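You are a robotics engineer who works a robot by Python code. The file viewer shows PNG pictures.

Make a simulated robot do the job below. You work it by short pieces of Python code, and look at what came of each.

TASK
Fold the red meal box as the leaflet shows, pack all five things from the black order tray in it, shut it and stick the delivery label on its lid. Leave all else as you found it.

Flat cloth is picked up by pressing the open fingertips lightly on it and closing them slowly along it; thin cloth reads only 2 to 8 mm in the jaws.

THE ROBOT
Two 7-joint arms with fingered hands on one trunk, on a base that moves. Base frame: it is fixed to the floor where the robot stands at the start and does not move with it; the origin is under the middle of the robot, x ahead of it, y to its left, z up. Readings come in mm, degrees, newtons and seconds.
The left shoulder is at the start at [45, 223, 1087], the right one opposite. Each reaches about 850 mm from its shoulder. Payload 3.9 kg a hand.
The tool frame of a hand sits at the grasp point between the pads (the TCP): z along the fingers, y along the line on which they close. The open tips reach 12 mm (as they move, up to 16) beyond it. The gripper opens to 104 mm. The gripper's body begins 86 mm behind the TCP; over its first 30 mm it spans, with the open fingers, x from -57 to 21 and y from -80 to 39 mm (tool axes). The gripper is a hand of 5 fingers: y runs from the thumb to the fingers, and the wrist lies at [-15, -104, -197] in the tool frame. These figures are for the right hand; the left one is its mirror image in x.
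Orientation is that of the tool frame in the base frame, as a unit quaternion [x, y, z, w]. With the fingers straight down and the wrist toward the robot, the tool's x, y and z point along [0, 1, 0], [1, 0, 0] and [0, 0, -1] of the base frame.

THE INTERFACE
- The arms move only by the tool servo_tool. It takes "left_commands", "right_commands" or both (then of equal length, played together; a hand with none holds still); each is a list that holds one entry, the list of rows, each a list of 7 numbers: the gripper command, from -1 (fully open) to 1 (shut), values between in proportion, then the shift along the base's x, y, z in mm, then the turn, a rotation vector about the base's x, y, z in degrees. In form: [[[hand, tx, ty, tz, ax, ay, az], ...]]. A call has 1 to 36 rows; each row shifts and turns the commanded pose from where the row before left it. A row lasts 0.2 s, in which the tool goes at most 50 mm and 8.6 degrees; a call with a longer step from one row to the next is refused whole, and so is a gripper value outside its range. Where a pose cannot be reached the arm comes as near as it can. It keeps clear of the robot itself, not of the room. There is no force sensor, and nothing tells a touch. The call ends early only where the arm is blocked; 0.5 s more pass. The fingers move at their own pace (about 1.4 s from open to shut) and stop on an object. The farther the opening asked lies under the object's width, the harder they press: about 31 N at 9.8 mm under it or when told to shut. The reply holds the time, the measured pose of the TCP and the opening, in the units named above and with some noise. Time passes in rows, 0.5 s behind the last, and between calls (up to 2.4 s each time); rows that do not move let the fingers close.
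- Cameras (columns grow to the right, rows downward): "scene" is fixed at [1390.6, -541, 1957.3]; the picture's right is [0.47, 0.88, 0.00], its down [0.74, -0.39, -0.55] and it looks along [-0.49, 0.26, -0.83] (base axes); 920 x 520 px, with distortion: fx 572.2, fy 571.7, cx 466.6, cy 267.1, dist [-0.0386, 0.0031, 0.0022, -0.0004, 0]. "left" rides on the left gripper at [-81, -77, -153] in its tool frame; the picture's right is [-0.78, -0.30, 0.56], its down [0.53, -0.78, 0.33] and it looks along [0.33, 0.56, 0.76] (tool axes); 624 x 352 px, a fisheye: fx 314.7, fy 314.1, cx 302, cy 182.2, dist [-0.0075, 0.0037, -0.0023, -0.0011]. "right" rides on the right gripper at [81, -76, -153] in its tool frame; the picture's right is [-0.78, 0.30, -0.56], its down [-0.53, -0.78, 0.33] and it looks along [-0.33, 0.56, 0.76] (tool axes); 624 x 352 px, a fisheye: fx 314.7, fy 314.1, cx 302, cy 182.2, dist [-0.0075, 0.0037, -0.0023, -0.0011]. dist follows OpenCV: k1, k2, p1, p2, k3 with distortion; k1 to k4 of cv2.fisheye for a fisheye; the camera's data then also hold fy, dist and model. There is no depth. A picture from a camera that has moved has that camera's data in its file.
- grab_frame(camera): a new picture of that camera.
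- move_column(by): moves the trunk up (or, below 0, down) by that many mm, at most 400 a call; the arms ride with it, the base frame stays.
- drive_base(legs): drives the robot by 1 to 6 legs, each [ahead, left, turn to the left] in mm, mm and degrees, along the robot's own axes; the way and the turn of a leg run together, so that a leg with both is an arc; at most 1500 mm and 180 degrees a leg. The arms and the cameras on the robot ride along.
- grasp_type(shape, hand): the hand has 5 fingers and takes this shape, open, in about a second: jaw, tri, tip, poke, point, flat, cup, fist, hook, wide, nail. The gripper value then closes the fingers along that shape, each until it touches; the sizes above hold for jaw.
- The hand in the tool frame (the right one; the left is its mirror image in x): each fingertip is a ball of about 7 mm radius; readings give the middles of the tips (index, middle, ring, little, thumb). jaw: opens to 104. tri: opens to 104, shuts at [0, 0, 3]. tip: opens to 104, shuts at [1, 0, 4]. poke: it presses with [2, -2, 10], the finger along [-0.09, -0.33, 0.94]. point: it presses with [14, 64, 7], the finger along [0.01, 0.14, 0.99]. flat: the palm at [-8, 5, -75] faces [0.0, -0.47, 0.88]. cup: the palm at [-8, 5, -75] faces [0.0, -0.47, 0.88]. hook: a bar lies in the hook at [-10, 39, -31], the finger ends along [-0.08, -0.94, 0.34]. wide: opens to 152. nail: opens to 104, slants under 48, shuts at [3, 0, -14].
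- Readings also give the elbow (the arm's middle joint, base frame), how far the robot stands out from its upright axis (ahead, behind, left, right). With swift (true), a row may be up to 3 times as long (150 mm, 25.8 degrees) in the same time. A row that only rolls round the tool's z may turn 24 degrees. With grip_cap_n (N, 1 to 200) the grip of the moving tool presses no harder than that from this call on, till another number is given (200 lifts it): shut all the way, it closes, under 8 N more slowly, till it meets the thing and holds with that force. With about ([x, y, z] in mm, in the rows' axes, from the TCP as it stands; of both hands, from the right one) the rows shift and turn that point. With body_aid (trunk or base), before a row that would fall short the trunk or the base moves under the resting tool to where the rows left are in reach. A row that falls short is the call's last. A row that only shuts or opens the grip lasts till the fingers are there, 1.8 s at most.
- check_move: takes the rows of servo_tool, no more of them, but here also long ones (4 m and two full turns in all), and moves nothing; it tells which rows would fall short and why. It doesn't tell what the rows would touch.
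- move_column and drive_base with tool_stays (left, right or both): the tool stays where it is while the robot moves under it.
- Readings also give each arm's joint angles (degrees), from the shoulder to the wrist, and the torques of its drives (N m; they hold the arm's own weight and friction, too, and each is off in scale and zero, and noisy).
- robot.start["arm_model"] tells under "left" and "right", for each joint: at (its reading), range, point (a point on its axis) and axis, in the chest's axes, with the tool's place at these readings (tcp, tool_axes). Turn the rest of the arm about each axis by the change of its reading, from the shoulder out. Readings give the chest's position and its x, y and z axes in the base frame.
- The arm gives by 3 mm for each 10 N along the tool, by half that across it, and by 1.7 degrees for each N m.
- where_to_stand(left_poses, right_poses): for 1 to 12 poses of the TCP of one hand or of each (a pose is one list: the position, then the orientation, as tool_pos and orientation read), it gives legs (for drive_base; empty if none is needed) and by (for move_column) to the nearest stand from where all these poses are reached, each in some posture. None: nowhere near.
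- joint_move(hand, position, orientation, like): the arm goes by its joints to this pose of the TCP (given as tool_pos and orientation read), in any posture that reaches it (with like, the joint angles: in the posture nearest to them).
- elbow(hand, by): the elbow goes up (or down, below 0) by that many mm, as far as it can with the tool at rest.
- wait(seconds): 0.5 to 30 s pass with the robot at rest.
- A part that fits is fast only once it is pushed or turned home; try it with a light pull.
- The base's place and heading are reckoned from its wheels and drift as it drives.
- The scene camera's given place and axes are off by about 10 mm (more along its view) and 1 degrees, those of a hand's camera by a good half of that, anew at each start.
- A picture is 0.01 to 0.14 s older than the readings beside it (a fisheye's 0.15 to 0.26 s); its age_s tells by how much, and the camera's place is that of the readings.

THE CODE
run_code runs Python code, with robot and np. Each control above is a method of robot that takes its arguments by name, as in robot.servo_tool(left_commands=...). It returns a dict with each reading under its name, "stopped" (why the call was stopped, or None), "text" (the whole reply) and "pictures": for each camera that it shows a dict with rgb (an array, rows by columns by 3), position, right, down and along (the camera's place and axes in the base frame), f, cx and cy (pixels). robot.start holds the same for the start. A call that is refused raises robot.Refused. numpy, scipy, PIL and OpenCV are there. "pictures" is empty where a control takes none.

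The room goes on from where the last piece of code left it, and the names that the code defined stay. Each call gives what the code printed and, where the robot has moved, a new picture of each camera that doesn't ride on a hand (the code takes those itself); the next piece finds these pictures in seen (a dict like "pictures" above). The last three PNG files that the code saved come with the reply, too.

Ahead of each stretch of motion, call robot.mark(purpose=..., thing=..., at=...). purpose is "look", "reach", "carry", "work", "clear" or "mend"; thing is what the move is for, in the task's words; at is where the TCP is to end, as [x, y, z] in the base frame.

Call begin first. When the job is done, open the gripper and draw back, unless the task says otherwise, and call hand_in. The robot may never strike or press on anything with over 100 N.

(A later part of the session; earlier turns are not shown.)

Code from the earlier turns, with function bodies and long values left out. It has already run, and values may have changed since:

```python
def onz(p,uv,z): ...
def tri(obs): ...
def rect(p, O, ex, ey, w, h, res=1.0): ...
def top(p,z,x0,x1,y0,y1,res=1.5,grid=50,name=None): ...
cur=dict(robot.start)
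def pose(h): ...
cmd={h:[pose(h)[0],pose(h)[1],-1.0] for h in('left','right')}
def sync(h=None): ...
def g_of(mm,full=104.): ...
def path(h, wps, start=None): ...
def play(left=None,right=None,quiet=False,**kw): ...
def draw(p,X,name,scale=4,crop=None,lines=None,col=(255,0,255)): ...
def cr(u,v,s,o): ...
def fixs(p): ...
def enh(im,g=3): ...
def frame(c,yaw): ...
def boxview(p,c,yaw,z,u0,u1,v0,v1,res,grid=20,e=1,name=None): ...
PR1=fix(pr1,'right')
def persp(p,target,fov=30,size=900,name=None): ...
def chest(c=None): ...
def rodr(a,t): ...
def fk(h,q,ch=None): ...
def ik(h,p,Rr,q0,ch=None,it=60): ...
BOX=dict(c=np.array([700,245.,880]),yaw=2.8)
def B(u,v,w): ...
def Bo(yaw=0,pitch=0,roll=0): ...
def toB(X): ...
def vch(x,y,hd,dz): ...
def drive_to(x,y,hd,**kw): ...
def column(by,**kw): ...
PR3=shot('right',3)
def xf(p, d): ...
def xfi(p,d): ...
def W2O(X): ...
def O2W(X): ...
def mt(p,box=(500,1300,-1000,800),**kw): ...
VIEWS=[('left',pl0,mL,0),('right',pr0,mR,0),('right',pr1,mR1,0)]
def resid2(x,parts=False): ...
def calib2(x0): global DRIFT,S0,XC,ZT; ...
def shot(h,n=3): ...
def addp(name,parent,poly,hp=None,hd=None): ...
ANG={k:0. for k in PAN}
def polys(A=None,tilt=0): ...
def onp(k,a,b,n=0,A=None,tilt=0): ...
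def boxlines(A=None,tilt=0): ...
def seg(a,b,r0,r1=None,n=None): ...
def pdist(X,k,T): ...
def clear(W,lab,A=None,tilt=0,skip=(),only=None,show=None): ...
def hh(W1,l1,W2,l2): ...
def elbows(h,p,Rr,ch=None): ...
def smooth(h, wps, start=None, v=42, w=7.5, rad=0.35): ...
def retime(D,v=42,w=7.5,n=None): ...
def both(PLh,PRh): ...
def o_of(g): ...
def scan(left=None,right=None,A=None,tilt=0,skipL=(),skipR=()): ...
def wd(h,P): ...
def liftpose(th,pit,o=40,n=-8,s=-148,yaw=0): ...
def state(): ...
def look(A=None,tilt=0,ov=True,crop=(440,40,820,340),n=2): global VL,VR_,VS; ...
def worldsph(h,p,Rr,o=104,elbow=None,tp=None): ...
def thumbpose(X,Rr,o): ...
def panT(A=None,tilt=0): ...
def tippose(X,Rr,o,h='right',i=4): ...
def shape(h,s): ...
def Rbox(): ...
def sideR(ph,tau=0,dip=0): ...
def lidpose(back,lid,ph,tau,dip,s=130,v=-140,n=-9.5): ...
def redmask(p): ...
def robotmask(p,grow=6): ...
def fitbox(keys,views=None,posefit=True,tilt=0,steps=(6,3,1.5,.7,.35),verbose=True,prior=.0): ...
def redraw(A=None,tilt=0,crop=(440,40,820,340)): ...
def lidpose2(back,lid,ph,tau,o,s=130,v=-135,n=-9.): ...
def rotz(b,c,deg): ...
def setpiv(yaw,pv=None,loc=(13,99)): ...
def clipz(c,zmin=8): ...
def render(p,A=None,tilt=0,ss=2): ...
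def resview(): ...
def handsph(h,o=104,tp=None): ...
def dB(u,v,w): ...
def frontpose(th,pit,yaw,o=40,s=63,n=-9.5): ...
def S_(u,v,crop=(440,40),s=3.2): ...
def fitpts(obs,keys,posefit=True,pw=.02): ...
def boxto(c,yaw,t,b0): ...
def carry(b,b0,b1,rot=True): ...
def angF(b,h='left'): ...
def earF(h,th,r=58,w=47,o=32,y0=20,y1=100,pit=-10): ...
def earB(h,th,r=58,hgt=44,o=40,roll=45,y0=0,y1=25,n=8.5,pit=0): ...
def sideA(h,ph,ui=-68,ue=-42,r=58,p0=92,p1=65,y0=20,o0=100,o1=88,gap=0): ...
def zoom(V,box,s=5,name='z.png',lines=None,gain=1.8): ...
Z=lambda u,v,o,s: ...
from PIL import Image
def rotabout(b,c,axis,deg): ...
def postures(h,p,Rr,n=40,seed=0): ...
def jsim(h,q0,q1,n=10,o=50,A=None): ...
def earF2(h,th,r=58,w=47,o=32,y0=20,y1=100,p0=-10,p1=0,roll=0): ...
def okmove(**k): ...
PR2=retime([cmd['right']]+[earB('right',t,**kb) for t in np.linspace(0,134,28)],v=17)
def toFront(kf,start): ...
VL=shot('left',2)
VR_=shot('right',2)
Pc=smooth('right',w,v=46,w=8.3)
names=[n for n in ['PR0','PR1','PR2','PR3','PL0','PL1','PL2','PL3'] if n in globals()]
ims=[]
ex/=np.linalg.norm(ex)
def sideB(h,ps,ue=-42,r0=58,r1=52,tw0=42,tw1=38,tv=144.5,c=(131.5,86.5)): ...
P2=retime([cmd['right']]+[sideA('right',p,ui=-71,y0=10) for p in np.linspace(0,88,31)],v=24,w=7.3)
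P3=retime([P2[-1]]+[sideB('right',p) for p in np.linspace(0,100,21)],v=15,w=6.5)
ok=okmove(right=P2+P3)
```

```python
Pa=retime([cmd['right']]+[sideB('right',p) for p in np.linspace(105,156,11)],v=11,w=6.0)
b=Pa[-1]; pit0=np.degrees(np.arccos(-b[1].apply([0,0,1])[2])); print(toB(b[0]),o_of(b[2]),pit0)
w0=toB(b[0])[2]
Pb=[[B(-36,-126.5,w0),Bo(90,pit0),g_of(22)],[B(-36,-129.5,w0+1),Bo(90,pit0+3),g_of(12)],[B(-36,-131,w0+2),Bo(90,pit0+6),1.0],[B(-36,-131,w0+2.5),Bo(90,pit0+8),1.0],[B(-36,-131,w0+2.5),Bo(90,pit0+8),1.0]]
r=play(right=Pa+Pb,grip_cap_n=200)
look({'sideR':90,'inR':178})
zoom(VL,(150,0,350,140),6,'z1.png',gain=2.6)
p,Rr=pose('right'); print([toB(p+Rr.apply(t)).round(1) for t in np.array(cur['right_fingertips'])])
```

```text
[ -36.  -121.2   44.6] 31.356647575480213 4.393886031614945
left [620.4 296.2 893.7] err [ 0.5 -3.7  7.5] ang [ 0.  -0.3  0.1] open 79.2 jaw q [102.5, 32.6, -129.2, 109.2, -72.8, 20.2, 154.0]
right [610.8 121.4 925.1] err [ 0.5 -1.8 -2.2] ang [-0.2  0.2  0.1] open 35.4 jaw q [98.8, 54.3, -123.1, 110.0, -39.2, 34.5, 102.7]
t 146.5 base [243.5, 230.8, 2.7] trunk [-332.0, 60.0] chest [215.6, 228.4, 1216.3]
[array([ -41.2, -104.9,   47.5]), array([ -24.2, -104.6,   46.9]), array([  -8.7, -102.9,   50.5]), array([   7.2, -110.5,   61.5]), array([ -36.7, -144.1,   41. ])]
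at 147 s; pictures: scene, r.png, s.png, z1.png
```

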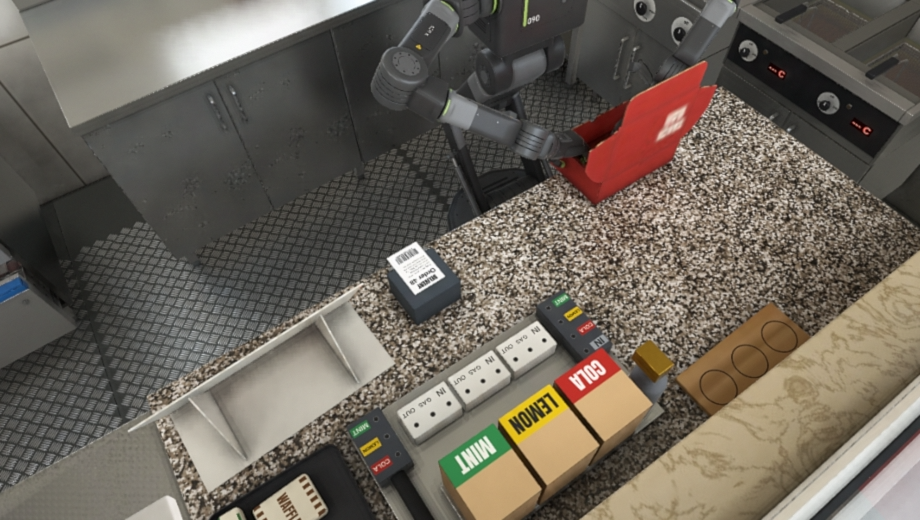

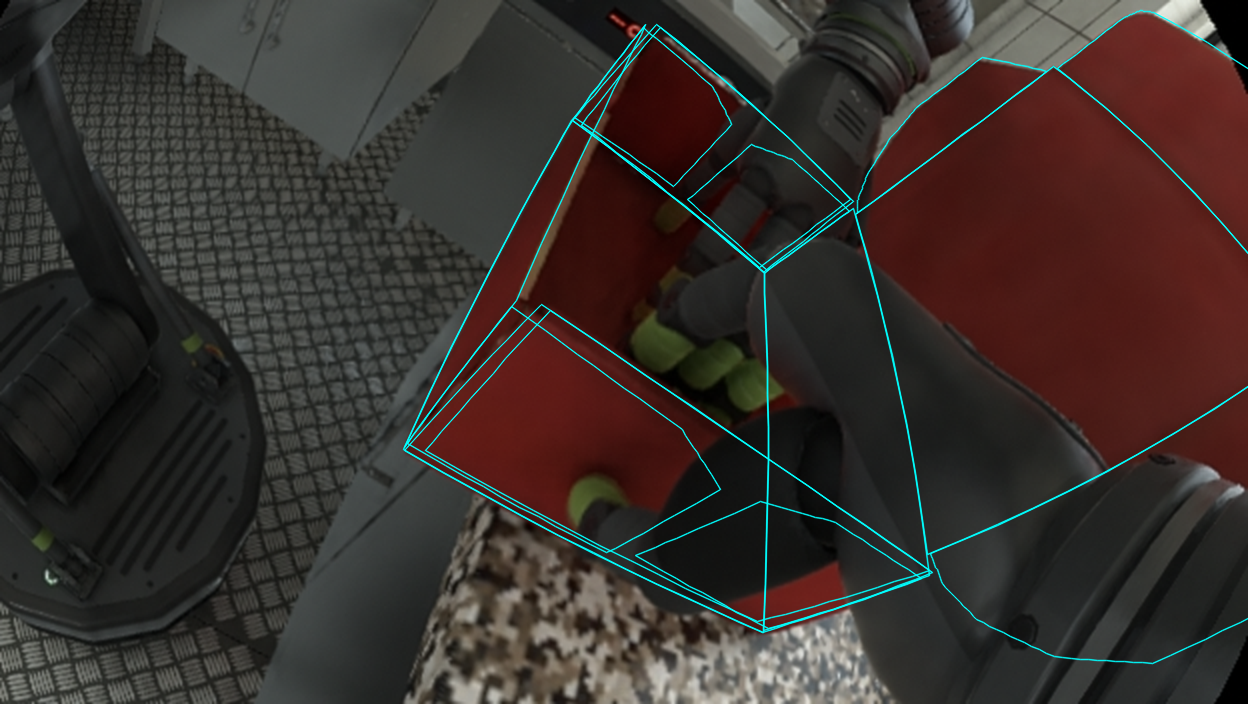

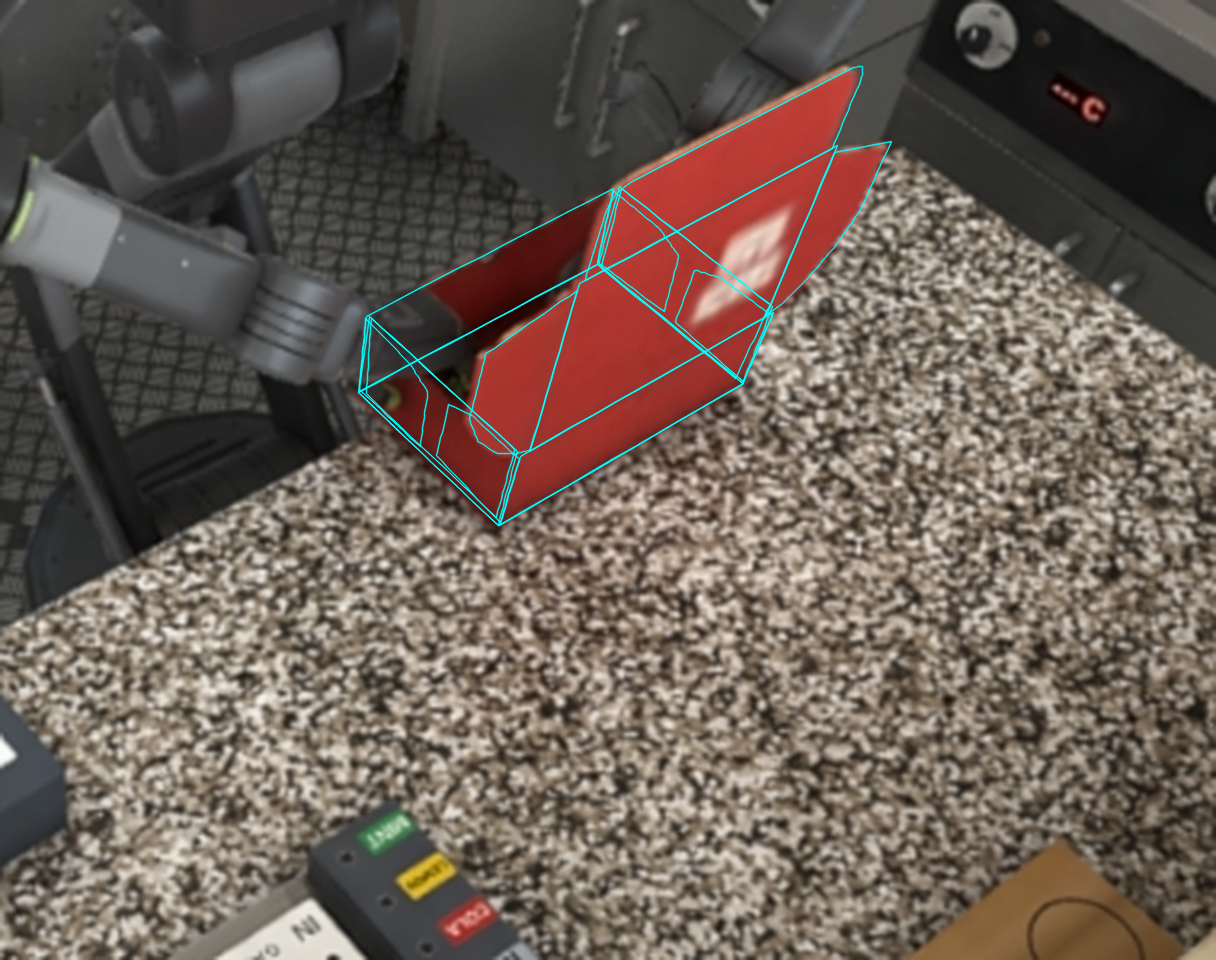

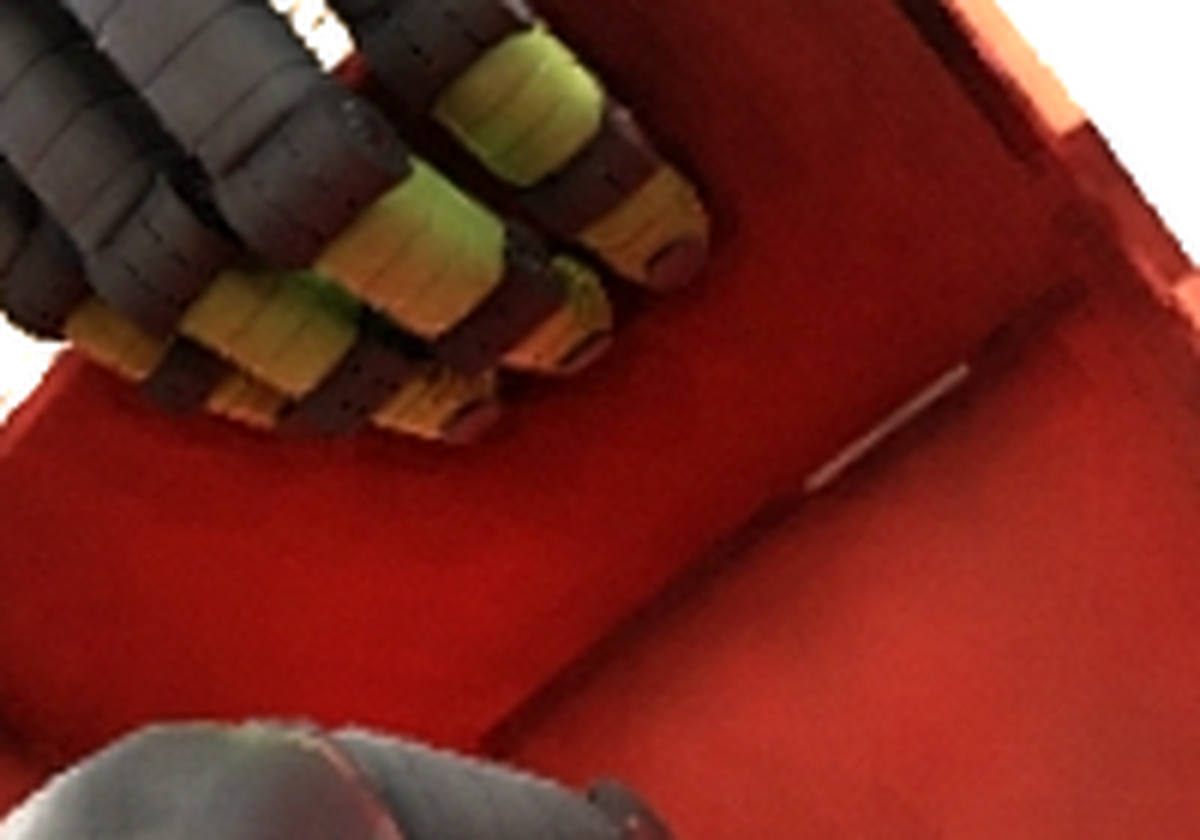

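```python
VRa=shot('right',6); VLa=shot('left',6)
zoom(VRa,(220,120,380,260),7,'z1.png',gain=2.0)
zoom(VLa,(100,0,360,170),4.6,'z2.png',gain=3.0)
print(cur['right_fingertips'],cur['right_joint torques'])
for uv in [(808,488),(967,370),(1090,280),(490,740)]:
    o=toB(VL['position']); X=toB(onz(VL,Z(*uv,(150,0),6),880.2+3)[0]); print(X.round(1),'dv/dw',((o[1]-X[1])/(o[2]-X[2])).round(2))
```

```text
[[5.5, 27.9, 3.4], [-11.5, 28.0, 4.0], [-27.0, 30.4, 0.7], [-42.9, 25.3, -11.7], [1.0, -11.8, 1.4]] [11.3, -1.73, 5.59, -1.51, 0.17, -0.2, -0.15]
[-28.2 -96.8   3. ] dv/dw 1.31
[-55.7 -96.3   3. ] dv/dw 1.3
[-76.3 -96.2   3. ] dv/dw 1.3
[ 33.5 -98.    3. ] dv/dw 1.31
at 147 s; pictures: z1.png, z2.png
```

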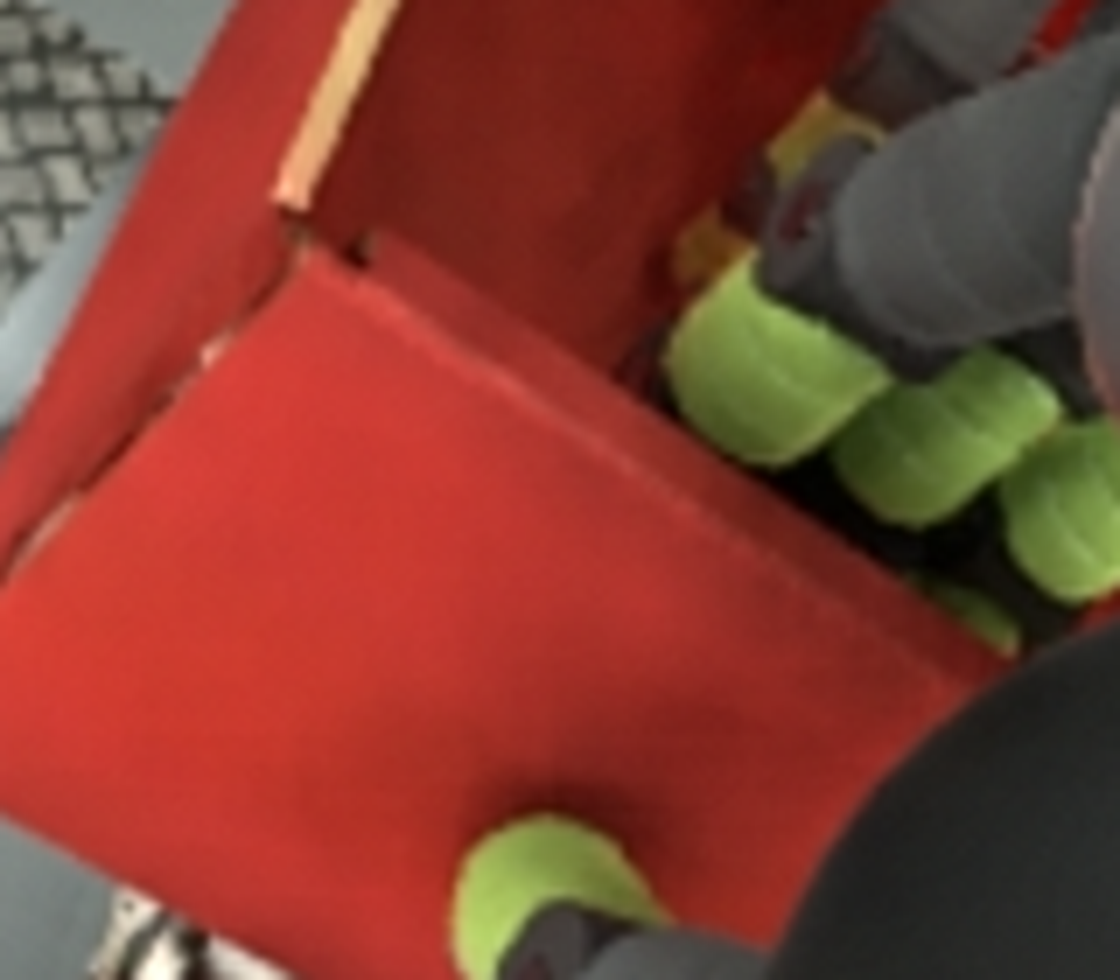

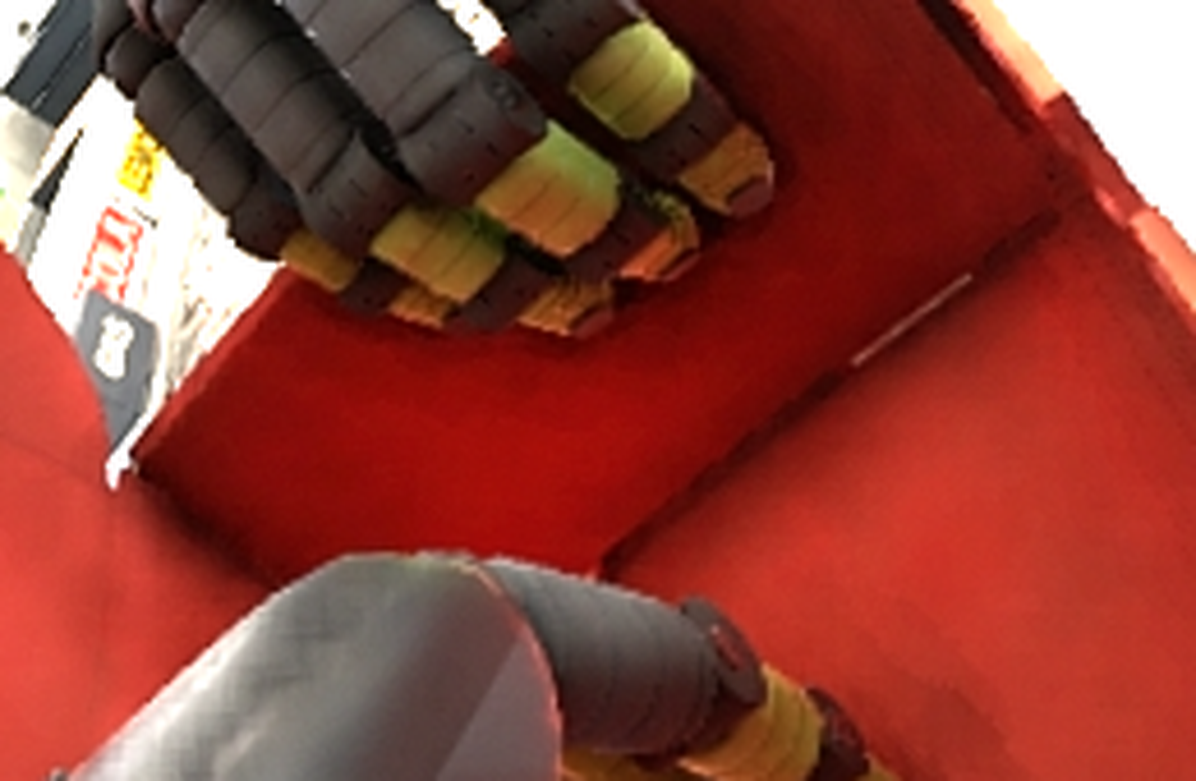

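```python
def pinch(h,tv,tw,o,pit,u=-36):
    s=1 if h=='left' else -1; Rr=Bo(-s*90,pit); return [tippose(B(u,s*tv,tw),Rr,o,h,4),Rr,g_of(o)]
for a in [(145.5,36,36,-12),(145.5,36,24,-8),(144,36,10,3),(143,36,6,8)]:
    b=pinch('right',*a); W,lab=worldsph('right',b[0],b[1],a[2])
    print(a,toB(b[0]).round(1),toB(b[0]+b[1].apply([6,7.5+a[2]/2,3.5])).round(1),clear(W,lab,{'sideR':90,'inR':158 if a[2]>30 else 175},only=['sideR','inR','base'],skip=['tip4','tip0','tip1','tip2'],show=3))
Pa=path('right',[dict(p=cmd['right'][0]+dB(0,7,-2),g=g_of(34),n=2)]); b=pinch('right',145.5,36,36,-12)
Pa+=path('right',[dict(p=b[0],R=b[1],g=b[2],w=8.3)],start=Pa[-1])
Pb=[pinch('right',145.5,36,25,-11),pinch('right',145,36,17,-7),pinch('right',144.5,36.5,12,-2),pinch('right',144,37,9,3),pinch('right',143,37,8,6),pinch('right',143,37,8,6)]
for b in Pb: b[2]=1.0
print(okmove(right=Pa+Pb))
```

```text
(145.5, 36, 36, -12) [ -36.  -119.5   33.2] [-42.  -95.3  24.5] [(4.8, 'thumb', 'sideR'), (8.6, 'f0', 'inR'), (8.7, 'f1', 'inR')]
(145.5, 36, 24, -8) [ -36.  -125.3   36. ] [ -42.  -106.5   29.8] [(5.7, 'thumb', 'sideR'), (9.4, 'thumb', 'inR'), (17.1, 'f0', 'inR')]
(144, 36, 10, 3) [ -36.  -131.2   39.6] [ -42.  -118.5   36.7] [(4.7, 'tip3', 'inR'), (5.1, 'f0', 'inR'), (5.4, 'f1', 'inR')]
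(143, 36, 6, 8) [ -36.  -132.5   40.4] [ -42.  -121.6   38.4] [(0.5, 'tip3', 'inR'), (1.8, 'f0', 'inR'), (2.0, 'f1', 'inR')]
(True, 'every row is in reach')
at 147 s; pictures: scene
```

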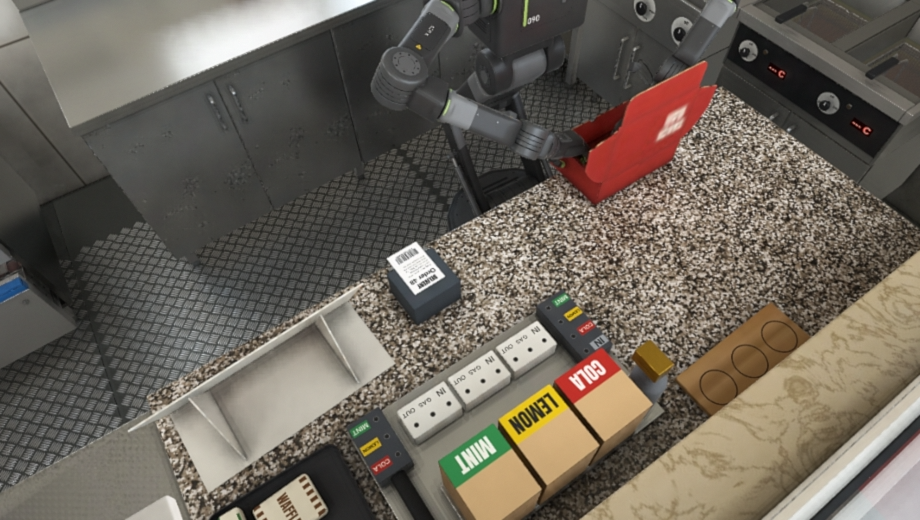

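```python
Pa=path('right',[dict(p=cmd['right'][0]+dB(0,7,-2),g=g_of(36),n=1)]); b=pinch('right',146.5,36,38,-12)
Pa+=path('right',[dict(p=b[0],R=b[1],g=b[2],w=8.3)],start=Pa[-1])
robot.mark(purpose='work',thing='tabs of the right inner flap of the red meal box',at=Pb[-1][0].round().tolist())
r=play(right=Pa+Pb)
look({'sideR':90,'inR':178})
zoom(VL,(100,0,360,170),4.6,'z2.png',gain=3.0)
zoom(VR_,(200,100,400,300),5,'z1.png',gain=2.0)
p,Rr=pose('right'); print([toB(p+Rr.apply(t)).round(1) for t in np.array(cur['right_fingertips'])])
```

```text
left [621.  297.2 894.9] err [ 1.1 -2.7  8.7] ang [-0.8 -0.5  0.1] open 79.0 jaw q [102.3, 33.4, -128.7, 109.5, -72.5, 20.1, 153.2]
right [611.5 121.  918.3] err [ 1.1 -1.8 -3.1] ang [-0.2  0.2  0.5] open 14.3 jaw q [97.5, 52.7, -119.8, 110.9, -53.2, 36.4, 116.5]
t 149.2 base [243.5, 230.8, 2.7] trunk [-332.0, 60.0] chest [216.1, 228.7, 1216.2]
[array([ -41.4, -117.8,   35.5]), array([ -25.3, -117.8,   36.2]), array([  -7.6, -116.9,   39.2]), array([   7.7, -117.5,   52.1]), array([ -36.8, -136.4,   38.3])]
at 149 s; pictures: scene, s.png, z2.png, z1.png
```

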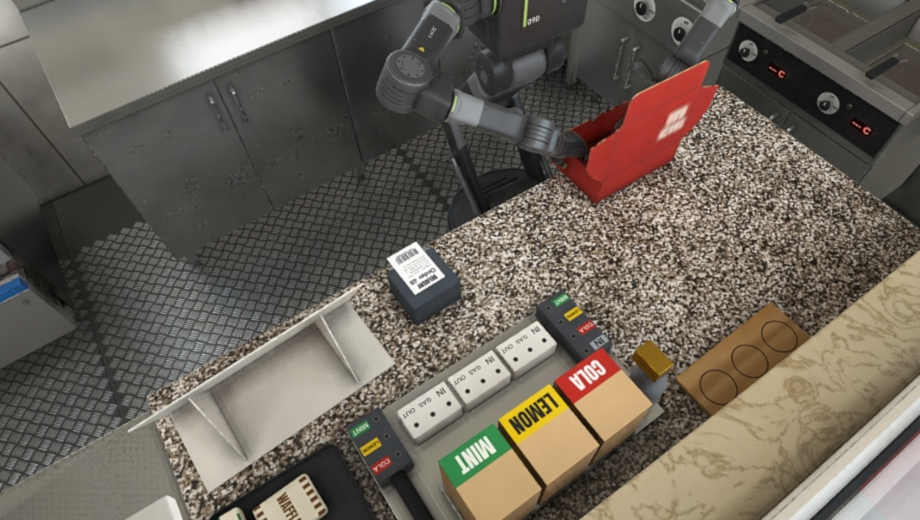

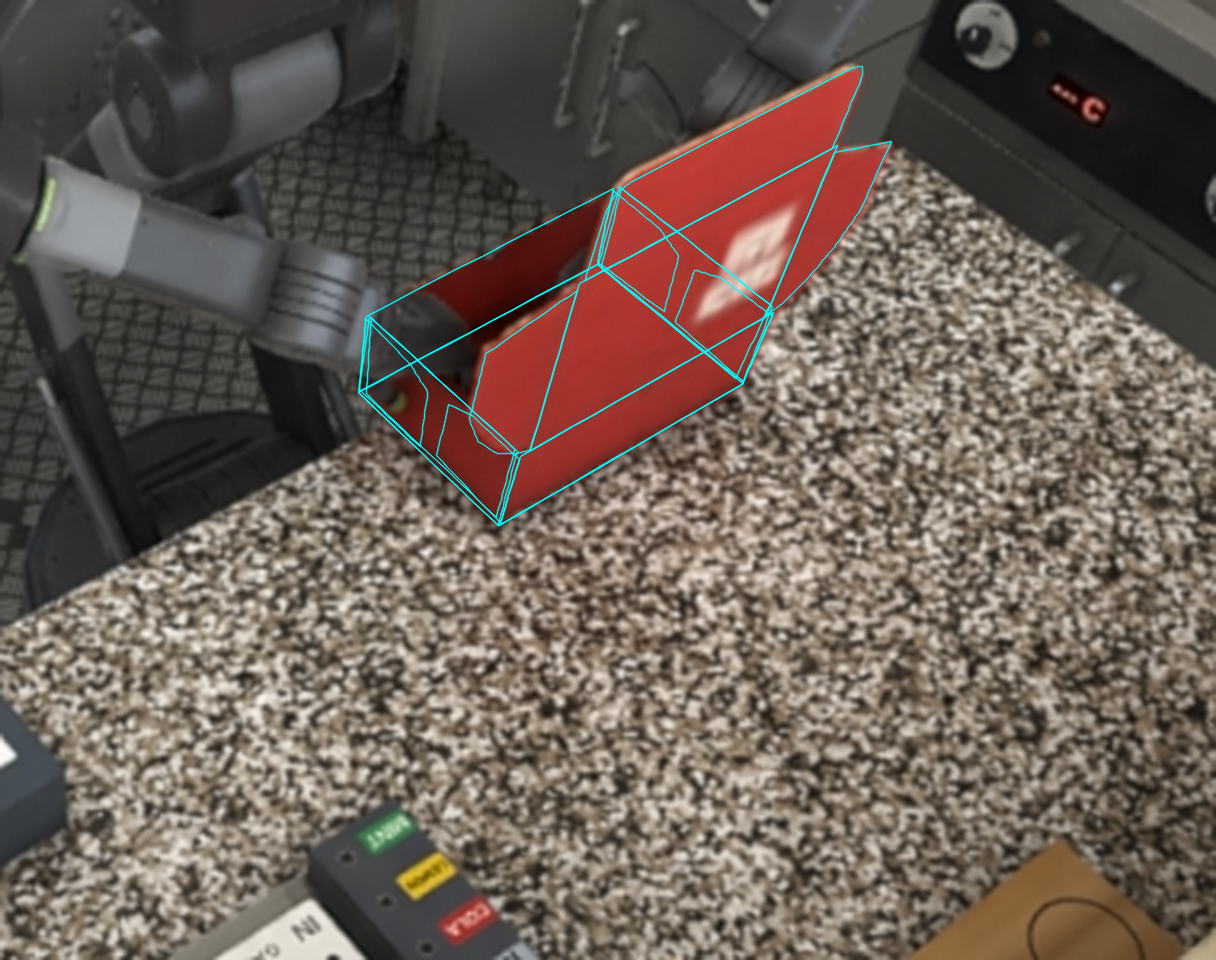

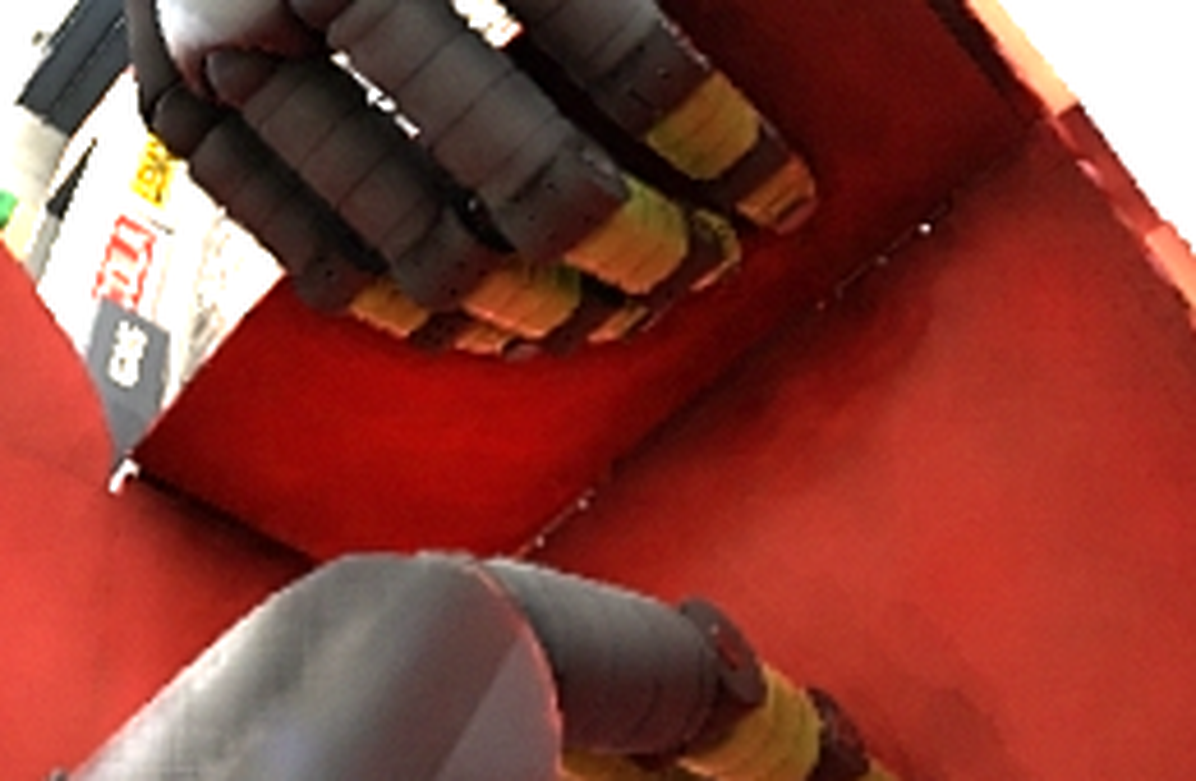

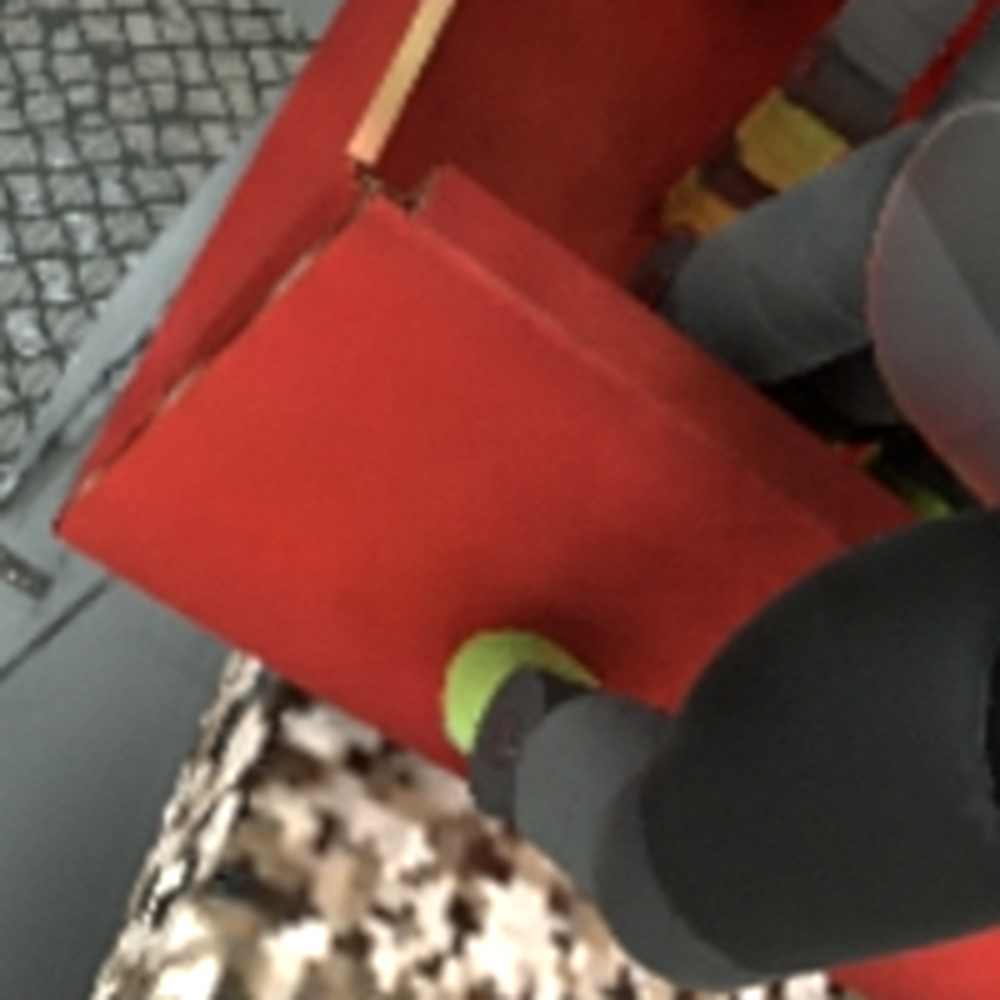

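```python
for n in ['PR0','PR1','PR2','PR3']:
    V=globals()[n]
    print(n,type(V), V['position'].round() if isinstance(V,dict) else len(V))
draw(PR1,None,'z1.png',2); draw(PR3,None,'z2.png',2)
S6=shot('scene',8); draw(S6,None,'z3.png',2.6,(60,240,520,520))
```

```text
PR0 <class 'dict'> [ 400. -107. 1234.]
PR1 <class 'dict'> [ 536. -527. 1162.]
PR2 <class 'list'> 10
PR3 <class 'dict'> [ 671. -149. 1240.]
at 149 s; pictures: z1.png, z2.png, z3.png
```

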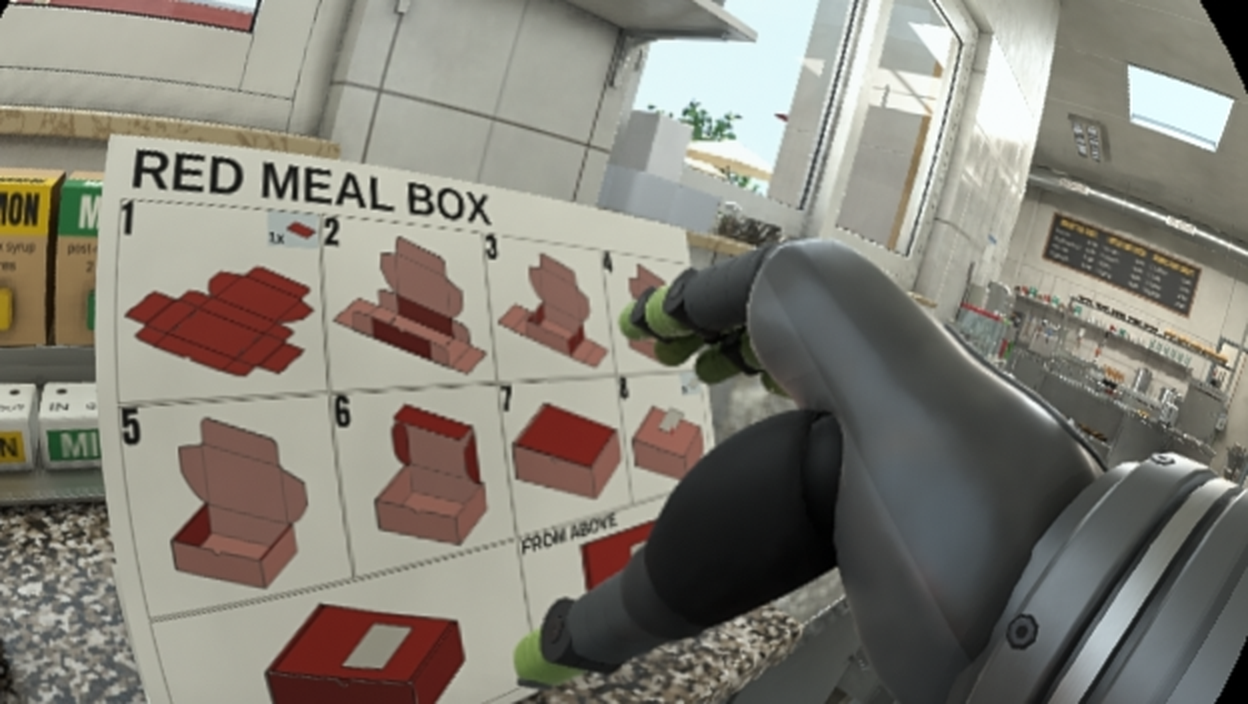

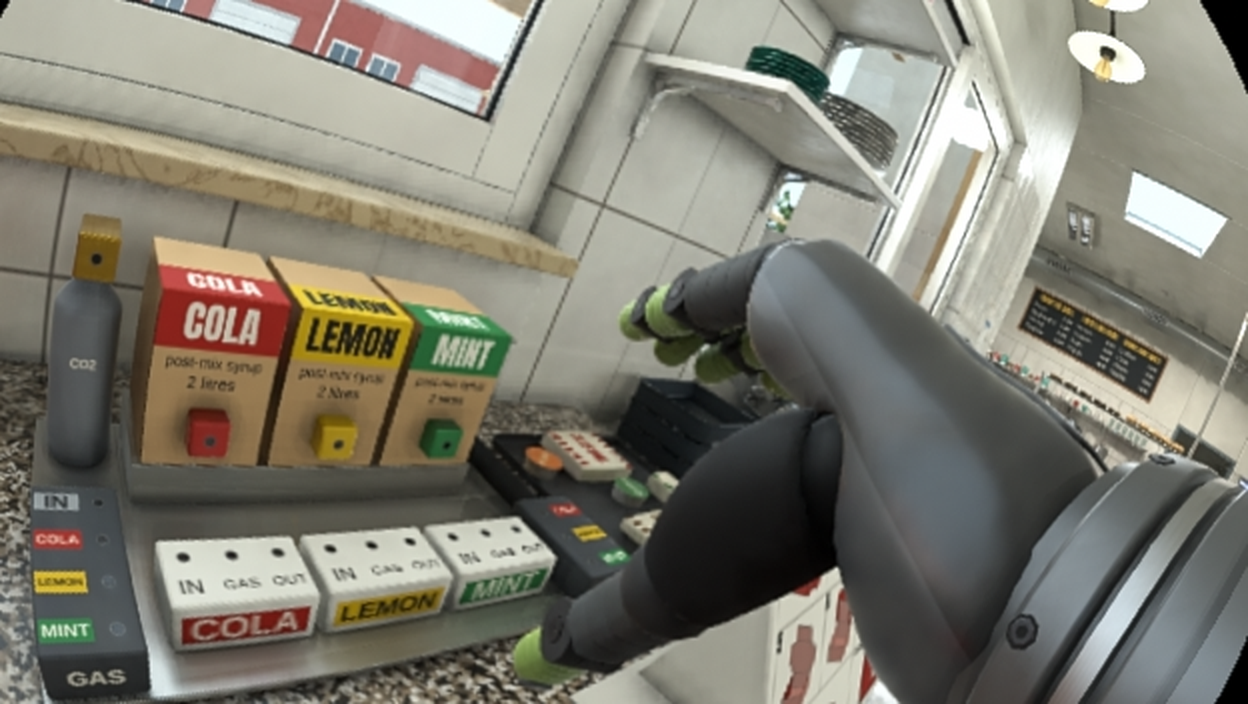

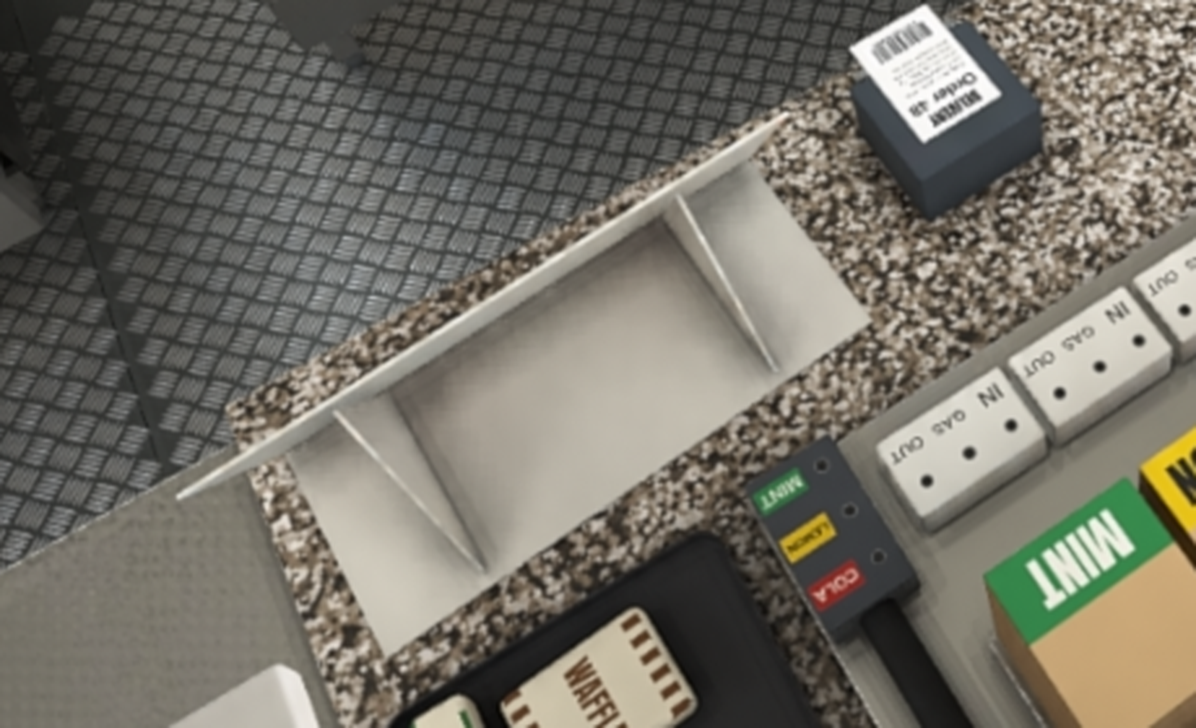

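```python
zoom(PR3,(220,170,400,300),6.5,'z1.png',gain=1.5)
top(S6,ZT,560,1400,-1150,400,res=0.8,name='z2.png')
ims=[]
for V in PR2:
    if isinstance(V,dict): ims.append(np.clip(V['rgb'],0,255).astype(np.uint8)); print(V['position'].round())
if ims: Image.fromarray(np.vstack([np.hstack(ims[i:i+2]) for i in (0,4,8)])).save('z3.png')
```

```text
at 149 s; pictures: z1.png, z2.png
```

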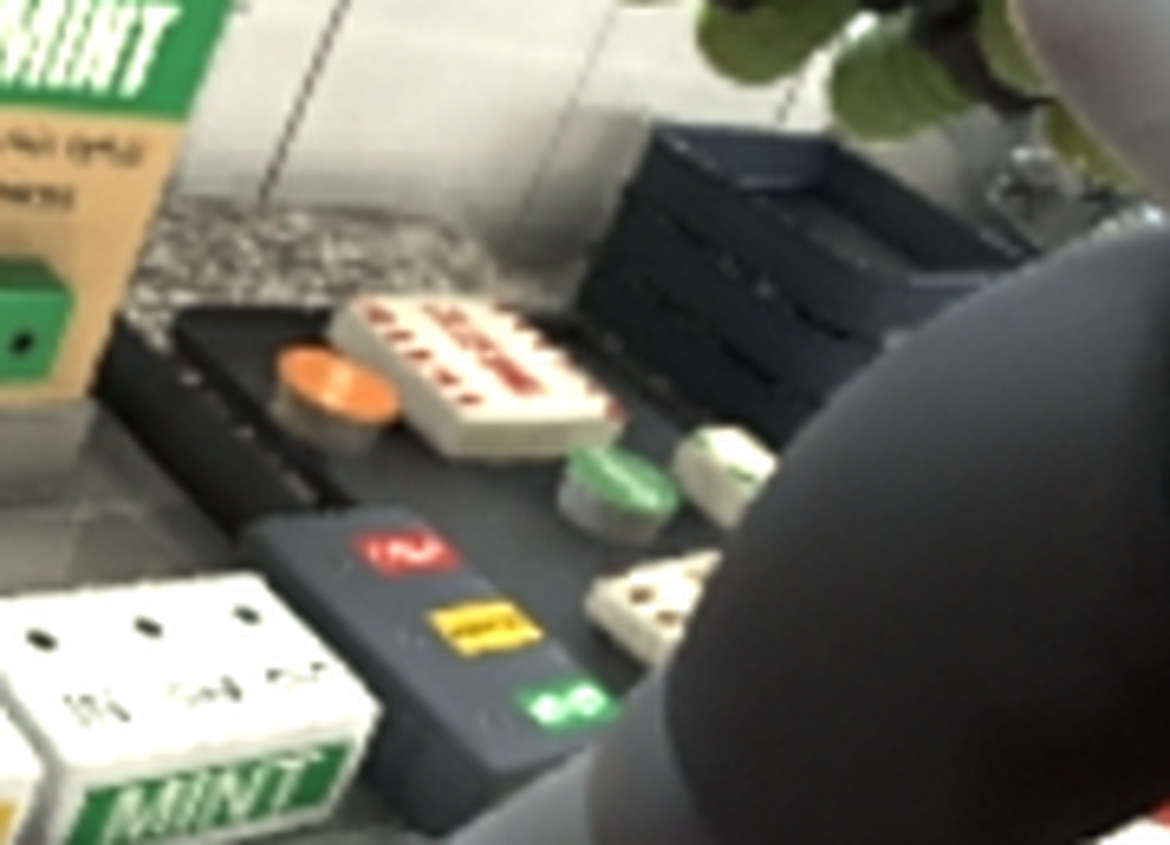

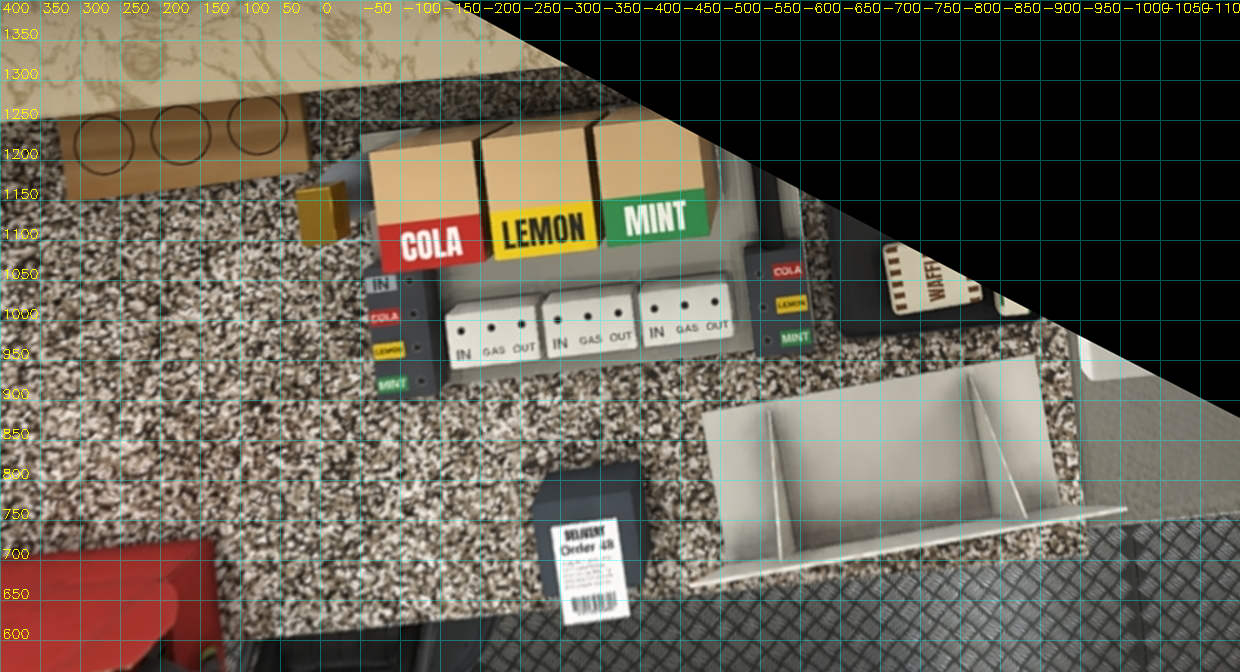

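```python
Zp=lambda u,v: Z(u,v,(220,170),6.5)
for nm,uv,h in [('orange',(338,385),32),('green',(620,482),32),('fish a',(350,298),32),('fish b',(492,297),32),('fish c',(622,412),32),('fish d',(458,420),32),('white far',(715,430),35),('waffle far-left',(590,592),30),('tray far-left',(180,315),15),('tray far-right',(570,310),15),('crate top near-left far',(655,125),130)]:
    print(nm,onz(PR3,Zp(*uv),ZT+h)[0].round())
Zs=lambda u,v: Z(u,v,(60,240),2.6)
for nm,uv,h in [('waffle',(640,607),32),('waffle',(698,705),32),('waffle',(500,695),32),('white',(465,695),35),('white',(413,722),35),('tray',(715,532),15),('tray',(390,720),15),('tray',(815,726),15)]:
    print(nm,onz(S6,Zs(*uv),ZT+h)[0].round())
print(tri([(S6,Zs(698,705)),(PR3,Zp(590,592))]))
print(cur['stands out'])
ims=[top(VL,z,-150,650,-200,650,res=0.6,grid=100) for z in (100,)]+[top(VR_,100,-150,650,-200,650,res=0.6,grid=100)]
Image.fromarray(np.hstack(ims)).save('z1.png')
```

```text
orange [1209. -648.  911.]
green [1142. -749.  911.]
fish a [1282. -701.  911.]
fish b [1294. -794.  911.]
fish c [1196. -797.  911.]
fish d [1186. -694.  911.]
white far [1178. -840.  914.]
waffle far-left [1075. -677.  909.]
tray far-left [1286. -622.  894.]
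tray far-right [1319. -876.  894.]
crate top near-left far [1295. -847. 1009.]
waffle [1021. -712.  911.]
waffle [1102. -698.  911.]
waffle [1032. -817.  911.]
white [1022. -838.  914.]
white [1022. -875.  914.]
tray [ 990. -647.  894.]
tray [1006. -895.  894.]
tray [1147. -634.  894.]
(array([1095.6, -701.7,  892.8]), array([1.3, 1.3]))
[446.0, 349.0, 466.0, 551.0]
at 149 s; pictures: z1.png
```

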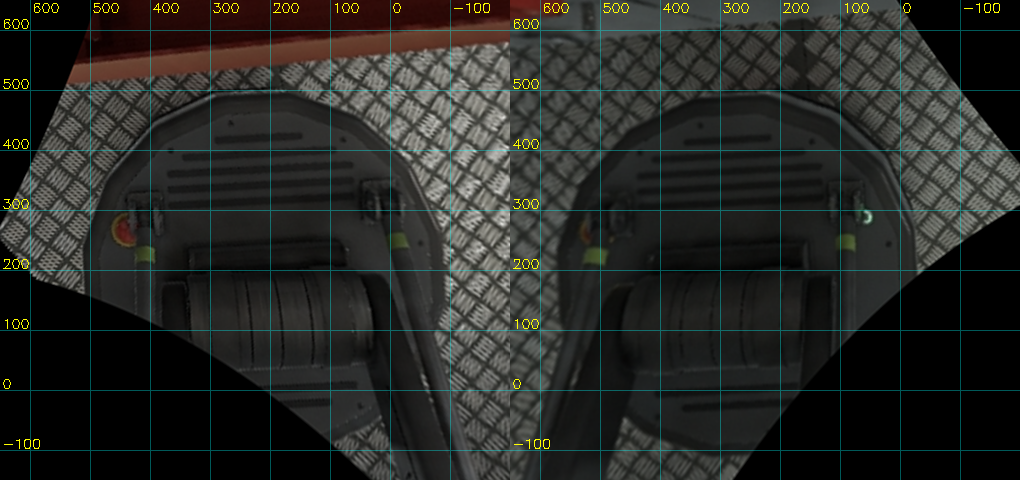

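```python
ANG.update(sideR=90,inR=178,feR=90,beR=90,front=88)
b0=dict(c=BOX['c'].copy(),yaw=BOX['yaw']); b1=dict(c=np.array([722,-15,880.2]),yaw=5.6)
sync('left')
PL=smooth('left',[dict(p=B(-12,46,112),r=30),dict(p=B(-45,95,140),g=g_of(70))],v=42)
c0=list(cmd['right']); cpt=B(-36,-130,38)
c1=rotabout(c0,cpt,dB(1,0,0),-6); c1[0]=c1[0]+[0,0,-1]
PR=[rotabout(c0,cpt,dB(1,0,0),-3),c1,c1]
n=11; ss=[(1-np.cos(np.pi*(i+1)/n))/2 for i in range(n)]
PR+=[carry(c1,b0,boxto(b1['c'],b1['yaw'],t,b0)) for t in ss]
print(np.degrees(np.arccos(-c1[1].apply([0,0,1])[2])),[round(np.linalg.norm(a[0]-b[0])) for a,b in zip(PR[1:],PR[:-1])])
print(wd('left',PL),wd('right',PR)); print(okmove(left=PL,right=PR))
scan(left=PL)
print(chest())
```

```text
0.0 [1, 0, 6, 17, 27, 34, 39, 41, 39, 34, 27, 17, 6]
[386, 375, 356, 331] [386, 384, 384, 386, 391, 400, 414, 433, 455, 479, 501, 520, 532, 536]
(True, 'every row is in reach')
0 l [-9, 43, 54] (23.5, 'thumb', 'inL') tab 45 hh (67.1, 'f1', 'f2')
1 l [-12, 46, 93] (30.6, 'thumb', 'inL') tab 84 hh (79.3, 'f0', 'f1')
2 l [-25, 66, 123] (31.9, 'tip4', 'inL') tab 114 hh (105.6, 'f1', 'palm')
3 l [-45, 95, 140] (42.8, 'tip4', 'inL') tab 131 hh (139.2, 'f1', 'palm')
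(array([ 216.1,  228.7, 1216.2]), array([[ 1., -0.,  0.],
       [ 0.,  1.,  0.],
       [-0.,  0.,  1.]]))
at 149 s; pictures: scene
```

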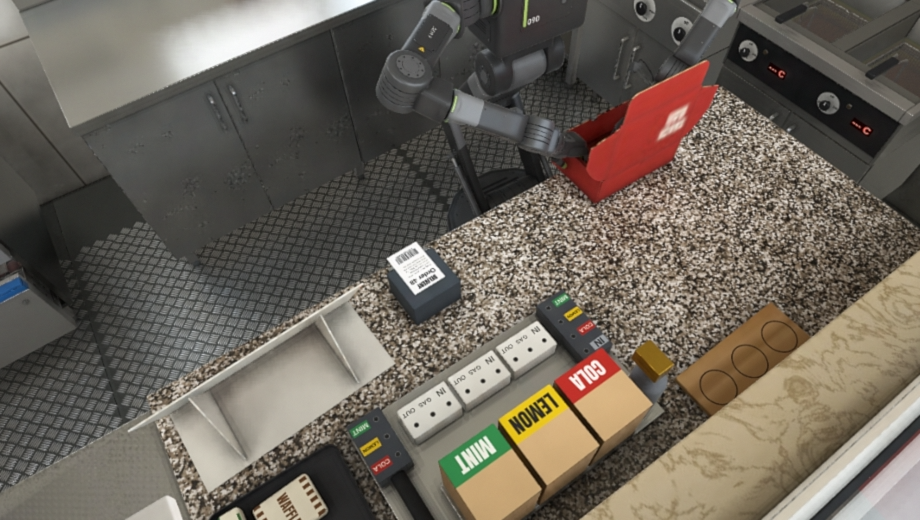

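```python
robot.mark(purpose='carry',thing='red meal box',at=PR[-1][0].round().tolist())
r=play(left=PL,right=PR)
if not r['stopped']:
    BOX.update(c=b1['c'].copy(),yaw=b1['yaw'])
    e=cmd['right']; 
    Pu=[[e[0]+dB(0,3,0),e[1],g_of(20)],[e[0]+dB(0,3,0),e[1],g_of(40)]]
    robot.mark(purpose='clear',thing='red meal box',at=(e[0]+dB(-20,-40,210)).round().tolist())
    play(right=Pu)
look(crop=(360,90,740,390))
```

```text
left [ 576.2  348.1 1011.6] err [-0.8  1.2 -8.6] ang [ 1.   0.5 -0.1] open 70.2 jaw q [117.9, 49.4, -125.4, 124.0, -65.4, 34.4, 152.2]
right [ 699.3 -151.9  919.6] err [ 0.3 -3.  -0.9] ang [-0.   0.3  0.2] open 14.3 jaw q [92.3, 64.0, -113.2, 70.1, -42.7, 73.4, 78.9]
t 153.3 base [243.5, 230.7, 2.7] trunk [-332.0, 60.0] chest [215.9, 228.4, 1223.0]
left [ 577.4  347.9 1011.1] err [ 0.4  1.  -9.1] ang [ 1.   0.5 -0.1] open 70.2 jaw q [117.9, 49.5, -125.4, 124.0, -65.3, 34.5, 152.1]
right [ 698.4 -148.5  920.5] err [-0.3 -2.6  0. ] ang [-0.   0.3  0.2] open 39.9 jaw q [92.4, 64.1, -113.2, 70.9, -43.0, 73.0, 79.6]
t 154.8 base [243.5, 230.7, 2.7] trunk [-337.0, 54.0] chest [215.9, 228.4, 1223.0]
at 155 s; pictures: scene, l.png, r.png, s.png
```

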